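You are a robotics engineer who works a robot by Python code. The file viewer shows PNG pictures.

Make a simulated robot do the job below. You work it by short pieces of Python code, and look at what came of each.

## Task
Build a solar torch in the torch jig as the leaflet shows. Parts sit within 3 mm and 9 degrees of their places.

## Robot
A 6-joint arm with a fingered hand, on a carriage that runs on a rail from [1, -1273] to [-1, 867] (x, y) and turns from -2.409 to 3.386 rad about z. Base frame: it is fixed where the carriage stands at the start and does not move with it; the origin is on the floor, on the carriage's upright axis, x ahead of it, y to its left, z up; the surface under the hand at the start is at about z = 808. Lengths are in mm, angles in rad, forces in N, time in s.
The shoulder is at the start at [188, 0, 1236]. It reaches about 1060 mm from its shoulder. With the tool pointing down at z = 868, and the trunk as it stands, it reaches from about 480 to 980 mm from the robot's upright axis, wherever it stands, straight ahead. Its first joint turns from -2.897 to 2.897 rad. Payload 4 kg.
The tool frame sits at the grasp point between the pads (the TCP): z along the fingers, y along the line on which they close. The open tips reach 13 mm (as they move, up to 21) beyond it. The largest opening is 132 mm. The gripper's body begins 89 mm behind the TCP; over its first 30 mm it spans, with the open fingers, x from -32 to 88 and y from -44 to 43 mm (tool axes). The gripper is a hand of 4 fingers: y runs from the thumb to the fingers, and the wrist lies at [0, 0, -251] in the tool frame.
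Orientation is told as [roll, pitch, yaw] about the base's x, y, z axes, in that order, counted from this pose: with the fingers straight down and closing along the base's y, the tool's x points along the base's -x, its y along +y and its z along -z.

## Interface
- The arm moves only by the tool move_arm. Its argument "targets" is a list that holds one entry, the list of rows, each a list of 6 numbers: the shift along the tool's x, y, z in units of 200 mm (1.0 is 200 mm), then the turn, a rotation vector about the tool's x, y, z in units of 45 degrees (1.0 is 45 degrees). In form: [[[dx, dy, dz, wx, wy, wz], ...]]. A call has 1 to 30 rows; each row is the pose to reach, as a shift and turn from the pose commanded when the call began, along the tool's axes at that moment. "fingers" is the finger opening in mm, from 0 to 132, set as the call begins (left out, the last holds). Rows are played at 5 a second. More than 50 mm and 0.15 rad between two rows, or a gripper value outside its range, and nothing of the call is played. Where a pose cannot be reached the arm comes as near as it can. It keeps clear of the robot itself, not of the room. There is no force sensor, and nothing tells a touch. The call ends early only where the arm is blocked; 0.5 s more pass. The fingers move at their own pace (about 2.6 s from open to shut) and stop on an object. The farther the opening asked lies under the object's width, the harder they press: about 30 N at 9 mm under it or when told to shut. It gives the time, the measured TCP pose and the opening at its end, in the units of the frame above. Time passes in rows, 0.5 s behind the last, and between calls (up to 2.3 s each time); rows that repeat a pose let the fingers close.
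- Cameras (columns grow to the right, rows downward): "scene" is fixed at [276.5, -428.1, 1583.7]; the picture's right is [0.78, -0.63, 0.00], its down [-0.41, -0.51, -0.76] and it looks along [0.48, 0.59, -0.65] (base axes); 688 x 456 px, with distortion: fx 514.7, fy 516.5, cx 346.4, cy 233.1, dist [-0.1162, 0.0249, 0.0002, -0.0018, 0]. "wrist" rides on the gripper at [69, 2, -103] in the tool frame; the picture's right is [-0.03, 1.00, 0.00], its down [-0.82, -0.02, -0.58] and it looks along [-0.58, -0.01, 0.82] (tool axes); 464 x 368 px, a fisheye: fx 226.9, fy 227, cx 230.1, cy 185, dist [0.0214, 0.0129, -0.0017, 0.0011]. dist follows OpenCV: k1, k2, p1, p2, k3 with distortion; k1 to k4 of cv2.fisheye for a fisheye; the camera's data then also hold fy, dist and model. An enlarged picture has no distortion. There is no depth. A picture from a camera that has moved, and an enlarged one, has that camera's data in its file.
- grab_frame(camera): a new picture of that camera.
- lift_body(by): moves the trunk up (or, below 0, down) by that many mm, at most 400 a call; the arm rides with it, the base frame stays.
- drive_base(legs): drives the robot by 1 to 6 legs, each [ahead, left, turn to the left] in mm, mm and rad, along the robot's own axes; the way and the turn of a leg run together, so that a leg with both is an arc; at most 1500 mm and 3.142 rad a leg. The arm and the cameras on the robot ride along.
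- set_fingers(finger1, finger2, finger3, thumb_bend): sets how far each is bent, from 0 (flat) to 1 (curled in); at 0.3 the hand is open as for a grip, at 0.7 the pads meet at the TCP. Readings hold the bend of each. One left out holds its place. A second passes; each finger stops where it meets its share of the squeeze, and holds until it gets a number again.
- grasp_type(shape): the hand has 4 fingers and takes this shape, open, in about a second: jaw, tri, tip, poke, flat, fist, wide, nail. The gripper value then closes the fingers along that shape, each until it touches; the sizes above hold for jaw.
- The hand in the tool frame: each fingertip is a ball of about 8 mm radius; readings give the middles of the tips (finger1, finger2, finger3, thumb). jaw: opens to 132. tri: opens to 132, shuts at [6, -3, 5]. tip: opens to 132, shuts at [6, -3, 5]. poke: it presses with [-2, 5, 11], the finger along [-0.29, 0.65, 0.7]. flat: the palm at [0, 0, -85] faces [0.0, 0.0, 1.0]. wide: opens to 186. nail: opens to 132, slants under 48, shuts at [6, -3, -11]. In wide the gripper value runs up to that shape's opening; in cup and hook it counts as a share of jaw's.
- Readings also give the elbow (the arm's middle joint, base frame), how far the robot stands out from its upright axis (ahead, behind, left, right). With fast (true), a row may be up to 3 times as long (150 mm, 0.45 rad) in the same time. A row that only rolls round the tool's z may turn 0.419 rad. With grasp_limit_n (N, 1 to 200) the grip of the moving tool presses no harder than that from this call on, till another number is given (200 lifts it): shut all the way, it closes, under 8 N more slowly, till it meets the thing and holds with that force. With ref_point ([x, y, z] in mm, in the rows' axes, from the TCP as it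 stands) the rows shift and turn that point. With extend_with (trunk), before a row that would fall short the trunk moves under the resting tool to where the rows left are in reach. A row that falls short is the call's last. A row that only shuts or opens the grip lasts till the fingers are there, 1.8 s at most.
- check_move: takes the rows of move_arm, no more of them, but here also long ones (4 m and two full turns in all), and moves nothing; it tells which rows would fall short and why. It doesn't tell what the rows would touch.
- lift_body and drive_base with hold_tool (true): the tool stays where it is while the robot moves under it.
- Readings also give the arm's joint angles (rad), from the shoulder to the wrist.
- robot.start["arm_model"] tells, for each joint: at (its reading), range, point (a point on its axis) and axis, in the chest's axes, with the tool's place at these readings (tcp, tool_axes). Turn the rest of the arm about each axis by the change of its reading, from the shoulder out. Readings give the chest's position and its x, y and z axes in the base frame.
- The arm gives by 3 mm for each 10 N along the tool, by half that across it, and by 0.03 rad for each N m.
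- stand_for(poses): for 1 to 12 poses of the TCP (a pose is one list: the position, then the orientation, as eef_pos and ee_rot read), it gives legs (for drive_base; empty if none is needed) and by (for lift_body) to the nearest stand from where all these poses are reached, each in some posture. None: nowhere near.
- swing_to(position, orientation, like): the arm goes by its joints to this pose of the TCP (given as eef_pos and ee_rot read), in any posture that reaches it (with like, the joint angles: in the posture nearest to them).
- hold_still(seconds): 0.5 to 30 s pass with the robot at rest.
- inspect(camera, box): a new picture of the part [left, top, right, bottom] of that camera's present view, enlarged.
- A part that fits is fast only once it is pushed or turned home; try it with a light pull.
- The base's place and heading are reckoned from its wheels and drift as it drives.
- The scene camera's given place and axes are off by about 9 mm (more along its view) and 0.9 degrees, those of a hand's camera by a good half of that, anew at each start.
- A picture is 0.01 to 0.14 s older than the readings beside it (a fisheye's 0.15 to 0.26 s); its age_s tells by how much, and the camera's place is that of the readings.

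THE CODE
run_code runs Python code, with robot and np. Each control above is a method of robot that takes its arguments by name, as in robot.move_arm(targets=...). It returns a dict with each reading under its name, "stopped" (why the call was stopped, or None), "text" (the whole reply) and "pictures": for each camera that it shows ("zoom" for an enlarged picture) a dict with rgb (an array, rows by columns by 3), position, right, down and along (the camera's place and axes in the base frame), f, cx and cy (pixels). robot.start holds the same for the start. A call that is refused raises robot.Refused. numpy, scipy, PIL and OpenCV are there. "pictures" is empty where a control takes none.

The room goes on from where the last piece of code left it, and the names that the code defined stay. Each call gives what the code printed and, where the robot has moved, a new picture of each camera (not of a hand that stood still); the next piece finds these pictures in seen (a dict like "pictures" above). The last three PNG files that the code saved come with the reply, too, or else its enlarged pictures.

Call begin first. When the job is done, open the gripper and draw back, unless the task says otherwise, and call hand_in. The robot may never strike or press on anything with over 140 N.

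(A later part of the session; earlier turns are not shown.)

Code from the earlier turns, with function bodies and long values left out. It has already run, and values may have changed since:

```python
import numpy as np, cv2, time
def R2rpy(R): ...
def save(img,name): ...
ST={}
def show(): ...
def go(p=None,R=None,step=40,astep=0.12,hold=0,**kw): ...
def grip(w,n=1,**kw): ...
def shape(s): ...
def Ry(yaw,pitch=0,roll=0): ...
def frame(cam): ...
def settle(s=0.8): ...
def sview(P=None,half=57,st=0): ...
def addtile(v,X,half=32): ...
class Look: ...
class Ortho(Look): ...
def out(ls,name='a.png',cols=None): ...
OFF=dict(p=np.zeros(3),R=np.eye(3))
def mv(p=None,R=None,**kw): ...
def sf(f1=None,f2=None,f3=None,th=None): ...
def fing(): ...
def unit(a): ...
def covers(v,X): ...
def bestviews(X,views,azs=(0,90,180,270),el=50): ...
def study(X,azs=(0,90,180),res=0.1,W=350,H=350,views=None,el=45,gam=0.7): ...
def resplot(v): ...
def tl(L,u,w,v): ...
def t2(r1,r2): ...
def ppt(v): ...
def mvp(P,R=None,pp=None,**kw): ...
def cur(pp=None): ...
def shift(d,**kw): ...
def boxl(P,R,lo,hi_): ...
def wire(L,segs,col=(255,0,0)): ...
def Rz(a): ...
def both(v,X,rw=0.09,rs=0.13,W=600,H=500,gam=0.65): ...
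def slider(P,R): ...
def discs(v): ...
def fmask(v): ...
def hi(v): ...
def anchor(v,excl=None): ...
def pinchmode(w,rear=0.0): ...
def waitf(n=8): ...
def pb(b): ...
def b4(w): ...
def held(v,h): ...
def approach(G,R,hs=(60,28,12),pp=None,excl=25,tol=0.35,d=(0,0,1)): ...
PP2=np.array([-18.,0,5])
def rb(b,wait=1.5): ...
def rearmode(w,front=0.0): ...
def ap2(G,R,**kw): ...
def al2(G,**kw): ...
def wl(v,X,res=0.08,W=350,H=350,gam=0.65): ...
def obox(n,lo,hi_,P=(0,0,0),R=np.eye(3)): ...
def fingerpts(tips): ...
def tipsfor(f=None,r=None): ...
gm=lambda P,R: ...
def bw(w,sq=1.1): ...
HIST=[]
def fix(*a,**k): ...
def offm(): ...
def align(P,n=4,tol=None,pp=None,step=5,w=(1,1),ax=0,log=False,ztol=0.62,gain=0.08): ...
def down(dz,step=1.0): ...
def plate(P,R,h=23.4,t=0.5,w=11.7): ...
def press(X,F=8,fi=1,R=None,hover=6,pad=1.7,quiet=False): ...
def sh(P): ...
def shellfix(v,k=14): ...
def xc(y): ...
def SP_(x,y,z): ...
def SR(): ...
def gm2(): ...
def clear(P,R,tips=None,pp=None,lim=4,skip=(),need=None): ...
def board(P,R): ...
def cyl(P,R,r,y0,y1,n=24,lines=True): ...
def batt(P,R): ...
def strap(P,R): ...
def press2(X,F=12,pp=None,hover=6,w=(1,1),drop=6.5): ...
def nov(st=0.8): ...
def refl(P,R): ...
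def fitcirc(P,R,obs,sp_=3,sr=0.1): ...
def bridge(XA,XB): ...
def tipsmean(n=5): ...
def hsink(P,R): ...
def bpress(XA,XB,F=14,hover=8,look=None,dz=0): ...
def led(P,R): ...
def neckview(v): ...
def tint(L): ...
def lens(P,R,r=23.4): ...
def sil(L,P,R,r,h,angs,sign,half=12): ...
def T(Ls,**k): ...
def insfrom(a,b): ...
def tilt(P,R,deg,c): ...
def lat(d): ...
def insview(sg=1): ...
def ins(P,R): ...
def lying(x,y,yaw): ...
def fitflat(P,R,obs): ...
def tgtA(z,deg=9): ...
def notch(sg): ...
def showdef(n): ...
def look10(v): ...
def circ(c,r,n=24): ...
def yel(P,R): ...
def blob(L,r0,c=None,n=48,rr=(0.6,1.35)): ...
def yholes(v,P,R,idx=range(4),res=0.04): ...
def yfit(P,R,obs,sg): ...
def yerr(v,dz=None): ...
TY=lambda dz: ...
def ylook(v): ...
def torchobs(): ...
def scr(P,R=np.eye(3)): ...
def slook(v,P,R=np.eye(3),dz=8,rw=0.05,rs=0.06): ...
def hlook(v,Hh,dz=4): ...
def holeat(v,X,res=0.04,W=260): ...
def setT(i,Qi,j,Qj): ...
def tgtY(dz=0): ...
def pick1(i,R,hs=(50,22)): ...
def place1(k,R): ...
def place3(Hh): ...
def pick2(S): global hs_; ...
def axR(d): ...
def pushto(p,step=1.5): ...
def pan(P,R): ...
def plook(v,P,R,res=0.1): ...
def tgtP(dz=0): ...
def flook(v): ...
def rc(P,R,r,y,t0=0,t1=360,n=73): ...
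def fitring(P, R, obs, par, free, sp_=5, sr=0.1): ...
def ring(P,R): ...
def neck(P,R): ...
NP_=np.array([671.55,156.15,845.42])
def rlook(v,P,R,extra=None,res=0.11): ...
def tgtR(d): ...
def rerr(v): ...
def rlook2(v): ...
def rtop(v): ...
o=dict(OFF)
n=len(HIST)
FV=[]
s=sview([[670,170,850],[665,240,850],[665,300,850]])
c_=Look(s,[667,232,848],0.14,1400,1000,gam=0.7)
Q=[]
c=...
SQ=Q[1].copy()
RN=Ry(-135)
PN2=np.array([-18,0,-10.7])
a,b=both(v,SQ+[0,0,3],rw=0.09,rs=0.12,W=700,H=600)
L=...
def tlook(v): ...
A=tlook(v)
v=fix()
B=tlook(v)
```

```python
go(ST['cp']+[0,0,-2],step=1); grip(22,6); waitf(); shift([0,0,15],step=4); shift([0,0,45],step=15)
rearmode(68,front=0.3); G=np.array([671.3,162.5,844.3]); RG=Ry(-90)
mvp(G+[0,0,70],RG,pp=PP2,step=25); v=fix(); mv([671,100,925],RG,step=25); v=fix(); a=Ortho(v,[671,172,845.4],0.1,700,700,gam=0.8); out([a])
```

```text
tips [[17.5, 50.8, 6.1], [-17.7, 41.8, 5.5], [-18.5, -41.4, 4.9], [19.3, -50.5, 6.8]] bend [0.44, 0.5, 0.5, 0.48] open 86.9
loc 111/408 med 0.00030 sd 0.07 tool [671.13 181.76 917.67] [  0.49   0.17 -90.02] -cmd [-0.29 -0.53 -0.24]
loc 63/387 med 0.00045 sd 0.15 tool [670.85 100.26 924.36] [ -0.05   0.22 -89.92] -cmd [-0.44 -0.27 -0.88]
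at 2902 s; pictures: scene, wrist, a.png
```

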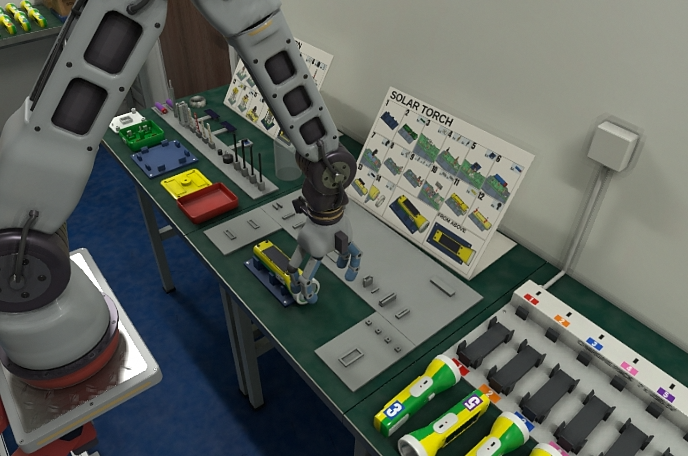

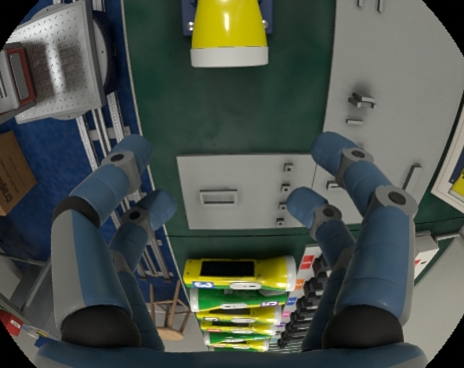

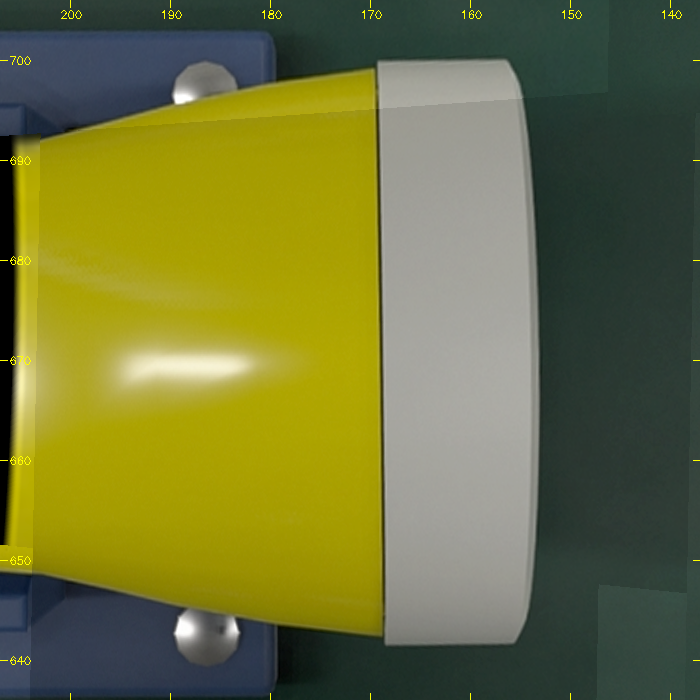

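```python
for i in range(4):
    sf(0.3,None,None,0.3); waitf()
    if ST['r']['fingertips'][0][1]>70 and ST['r']['fingertips'][3][1]<-70: break
fing(); G=np.array([670.8,162.5,844.3]); clear(G+[-6.5,0,0],RG,pp=PP2,lim=8,skip=('t_head',),need=4)
mvp(G+[0,0,60],RG,pp=PP2,step=25); v=fix(); v=al2(G+[0,0,20],n=1,step=10); v=al2(G,n=2,step=5)
def ringx(v):
    addtile(v,[670,165,850],70); L=Ortho(v,[670,165,845.4],0.1,800,800,gam=0.8); return L
a=ringx(v); v=al2(G+[-6.2,0,0],n=2,step=1,w=(3,0.5)); b=ringx(v); v=al2(G+[-1.5,0,0],n=1,step=2)
shift([0,0,80],step=20); mv([670,100,925],RG,step=25); v=fix(); c_=Ortho(v,[670,172,845.4],0.1,700,800,gam=0.8); out([a,b,c_])
```

```text
tips [[17.5, 58.7, 7.5], [-17.7, 41.8, 5.5], [-18.5, -41.4, 4.9], [18.7, -75.4, 5.3]] bend [0.39, 0.5, 0.5, 0.32] open 119.3
clear: ok
loc 113/404 med 0.00033 sd 0.07 tool [670.85 180.81 910.47] [ -0.22   0.02 -90.09] -cmd [-0.39  0.04  0.29]
align n 73 err [0.09 0.4  0.73] rpy [ -0.21   0.01 -90.09]
align n 19 err [-0.21 -0.34 -0.19] rpy [ -0.2   -0.13 -90.01]
align n 21 err [-0.22 -0.1  -0.33] rpy [ -0.22  -0.01 -90.08]
align n 15 err [ 0.05  0.08 -0.26] rpy [ -0.18  -0.09 -90.03]
loc 58/380 med 0.00051 sd 0.14 tool [669.06  99.69 923.7 ] [  0.24  -0.09 -90.  ] -cmd [-1.04 -0.03 -0.17]
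at 2927 s; pictures: scene, wrist
```

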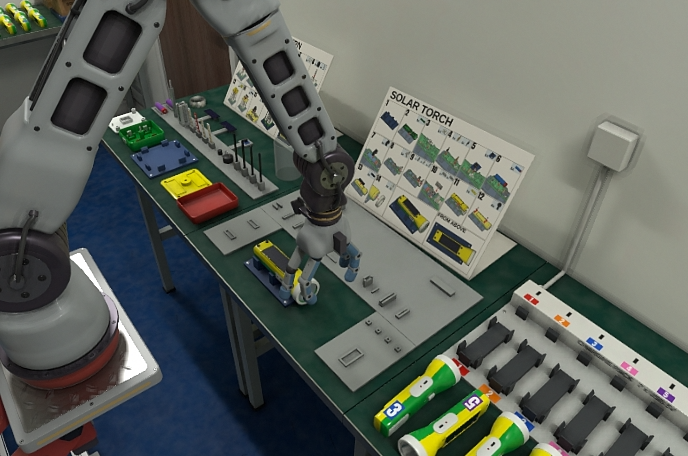

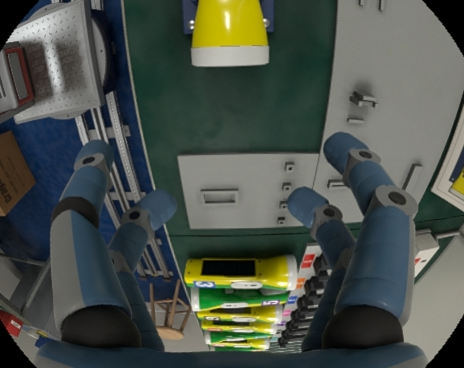

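```python
shape('jaw'); mv([670,250,930],RG,step=30); v=fix(); a=Ortho(v,[670,305,863.6],0.1,700,800,gam=0.8)
L=Ortho(v,[669,319,863.6],0.05,700,700,gam=0.8)
for x in (-10.9,10.9): c,r,E=blob(L,3.55,c=L.px([669+x,319.5,863.6])[0],rr=(0.75,1.25)); print(L.pt(*c),r)
mv([740,240,930],Ry(-170),step=30,astep=0.14); mv([735,235,915],Ry(-180),step=20); v=fix(); X=np.array([685,235,848.]); addtile(v,X+[0,45,0],60); addtile(v,X-[0,45,0],60); addtile(v,X,45); d=Look(v,X,0.15,1400,600,gam=0.7)
mv([720,260,1010],Ry(-90),step=30,astep=0.14)
out([np.hstack([a.ticks(),c_.ticks()]),d],'b.png',1)
```

```text
loc 137/450 med 0.00036 sd 0.06 tool [670.35 247.77 931.38] [ -0.23  -0.14 -90.13] -cmd [-0.69 -2.26  1.21]
[658.63 319.17 863.6 ] 3.5446637116252746
[680.41 319.26 863.6 ] 3.536510120451499
loc 226/660 med 0.00051 sd 0.04 tool [734.87 235.54 914.54] [  -0.07   -0.01 -179.85] -cmd [-0.82 -1.72  0.75]
at 2937 s; pictures: scene, wrist, b.png
```

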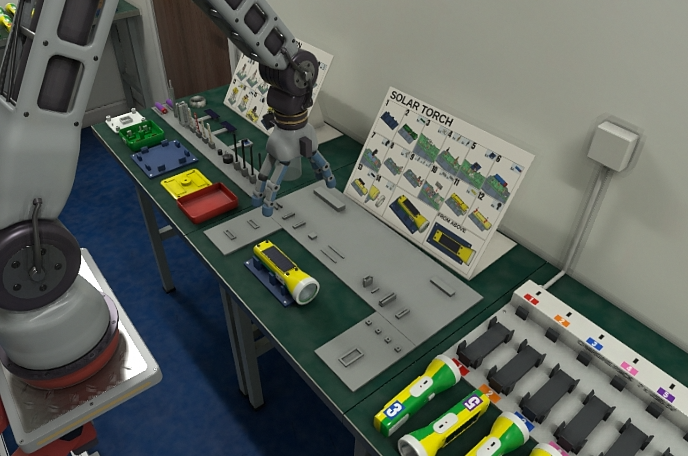

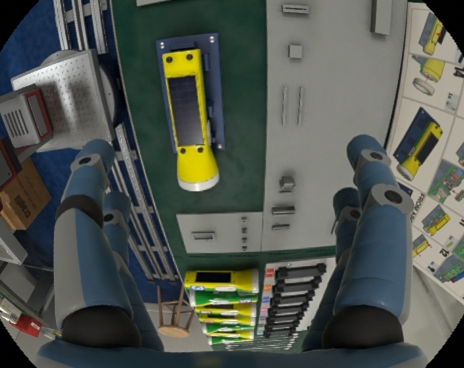

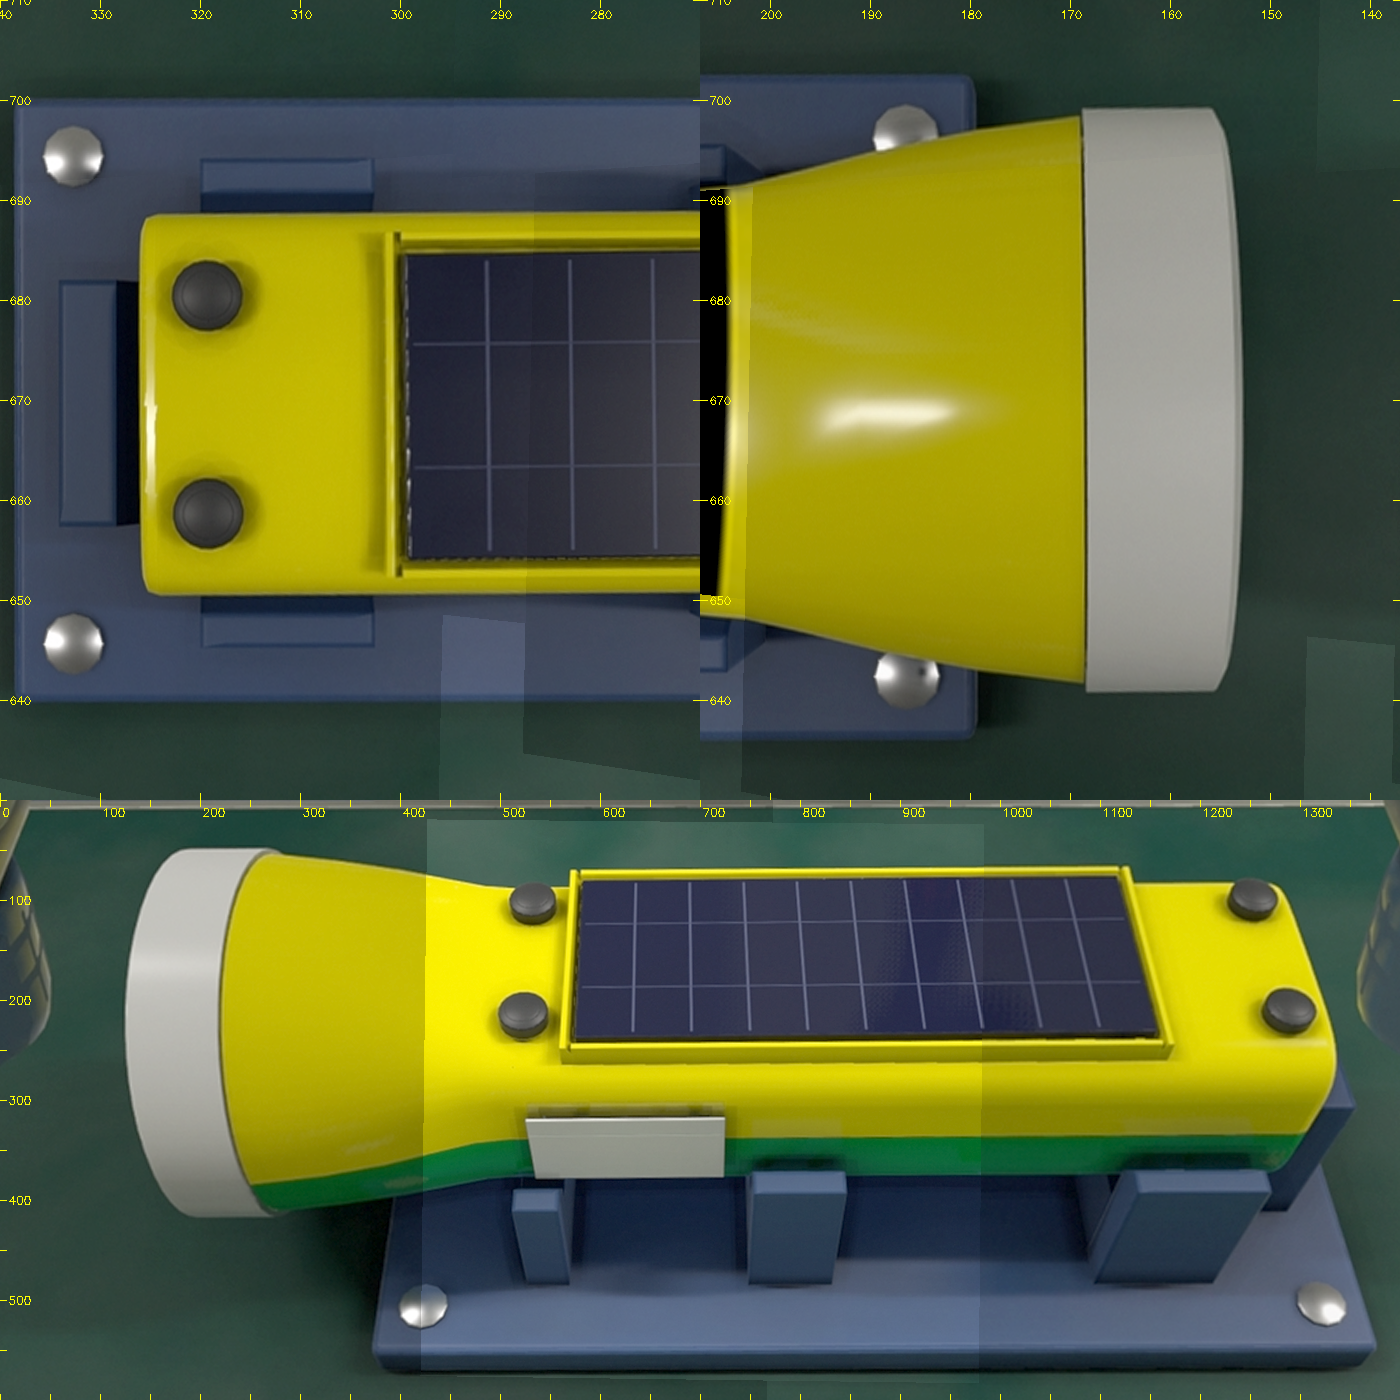

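```python
mv([640,330,1080],Ry(-90),step=35); settle(2.0); show(); fing()
now=frame('scene')['rgb']; st=robot.start['pictures']['scene']['rgb']
save(cv2.resize(np.vstack([st,now]),None,fx=1.7,fy=1.7,interpolation=cv2.INTER_CUBIC),'c.png')
```

```text
t 2940.2 pos [639.8, 330.6, 1080.5] rot [0.003, -0.003, -1.572] open 132.0 cmd [ 640.82  331.72 1079.25] [-0.001, -0.007, -1.571] j [-0.319, 0.204, 0.0, 2.159, -0.003, 0.777, 0.323]
tips [[17.6, 74.2, 5.7], [-18.4, 73.7, 5.9], [-18.0, -74.0, 5.7], [18.9, -74.1, 6.0]] bend [0.3, 0.3, 0.3, 0.3] open 132.0
at 2940 s; pictures: scene, wrist, c.png
```

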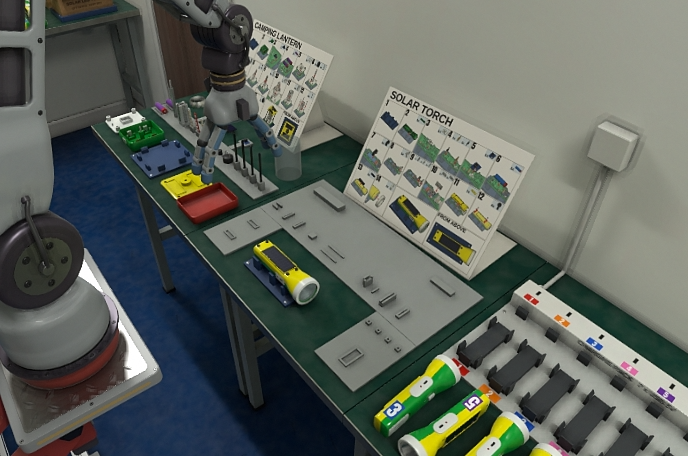

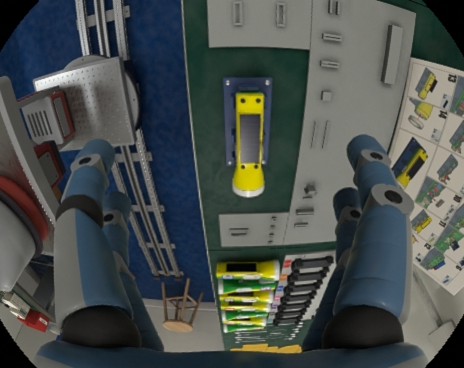

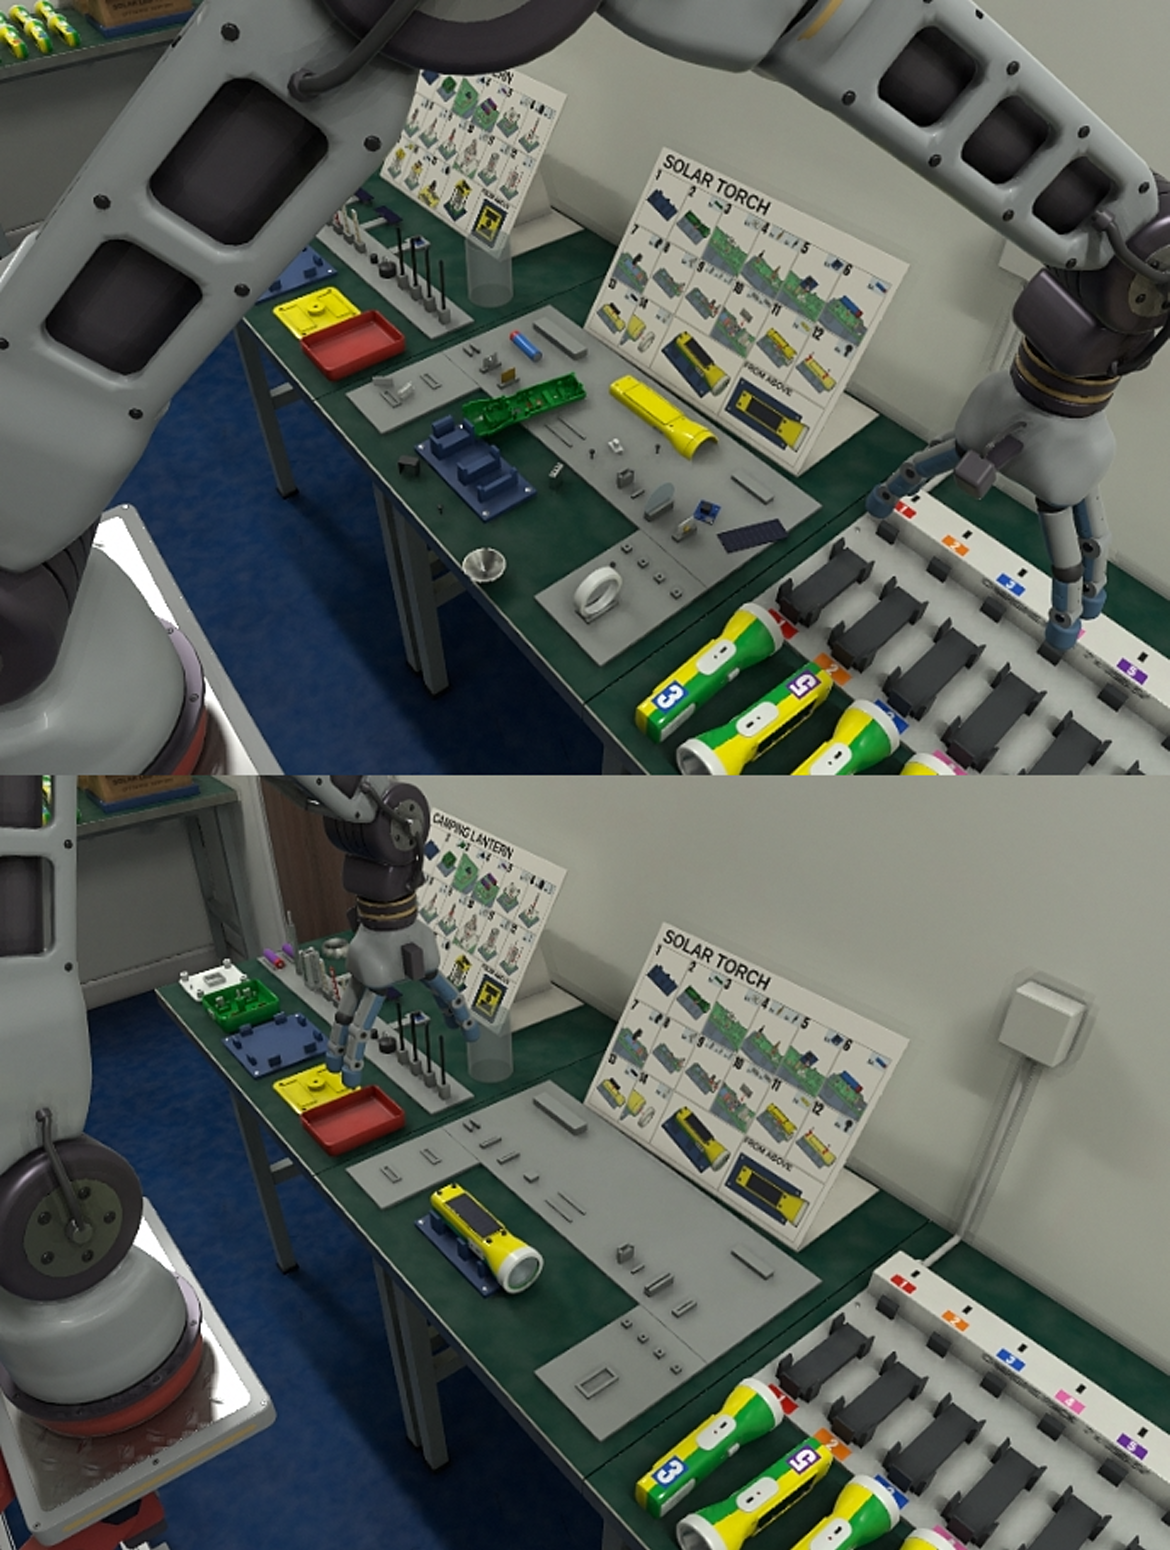

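Request:
hand_in()

```text
Handed in.
```

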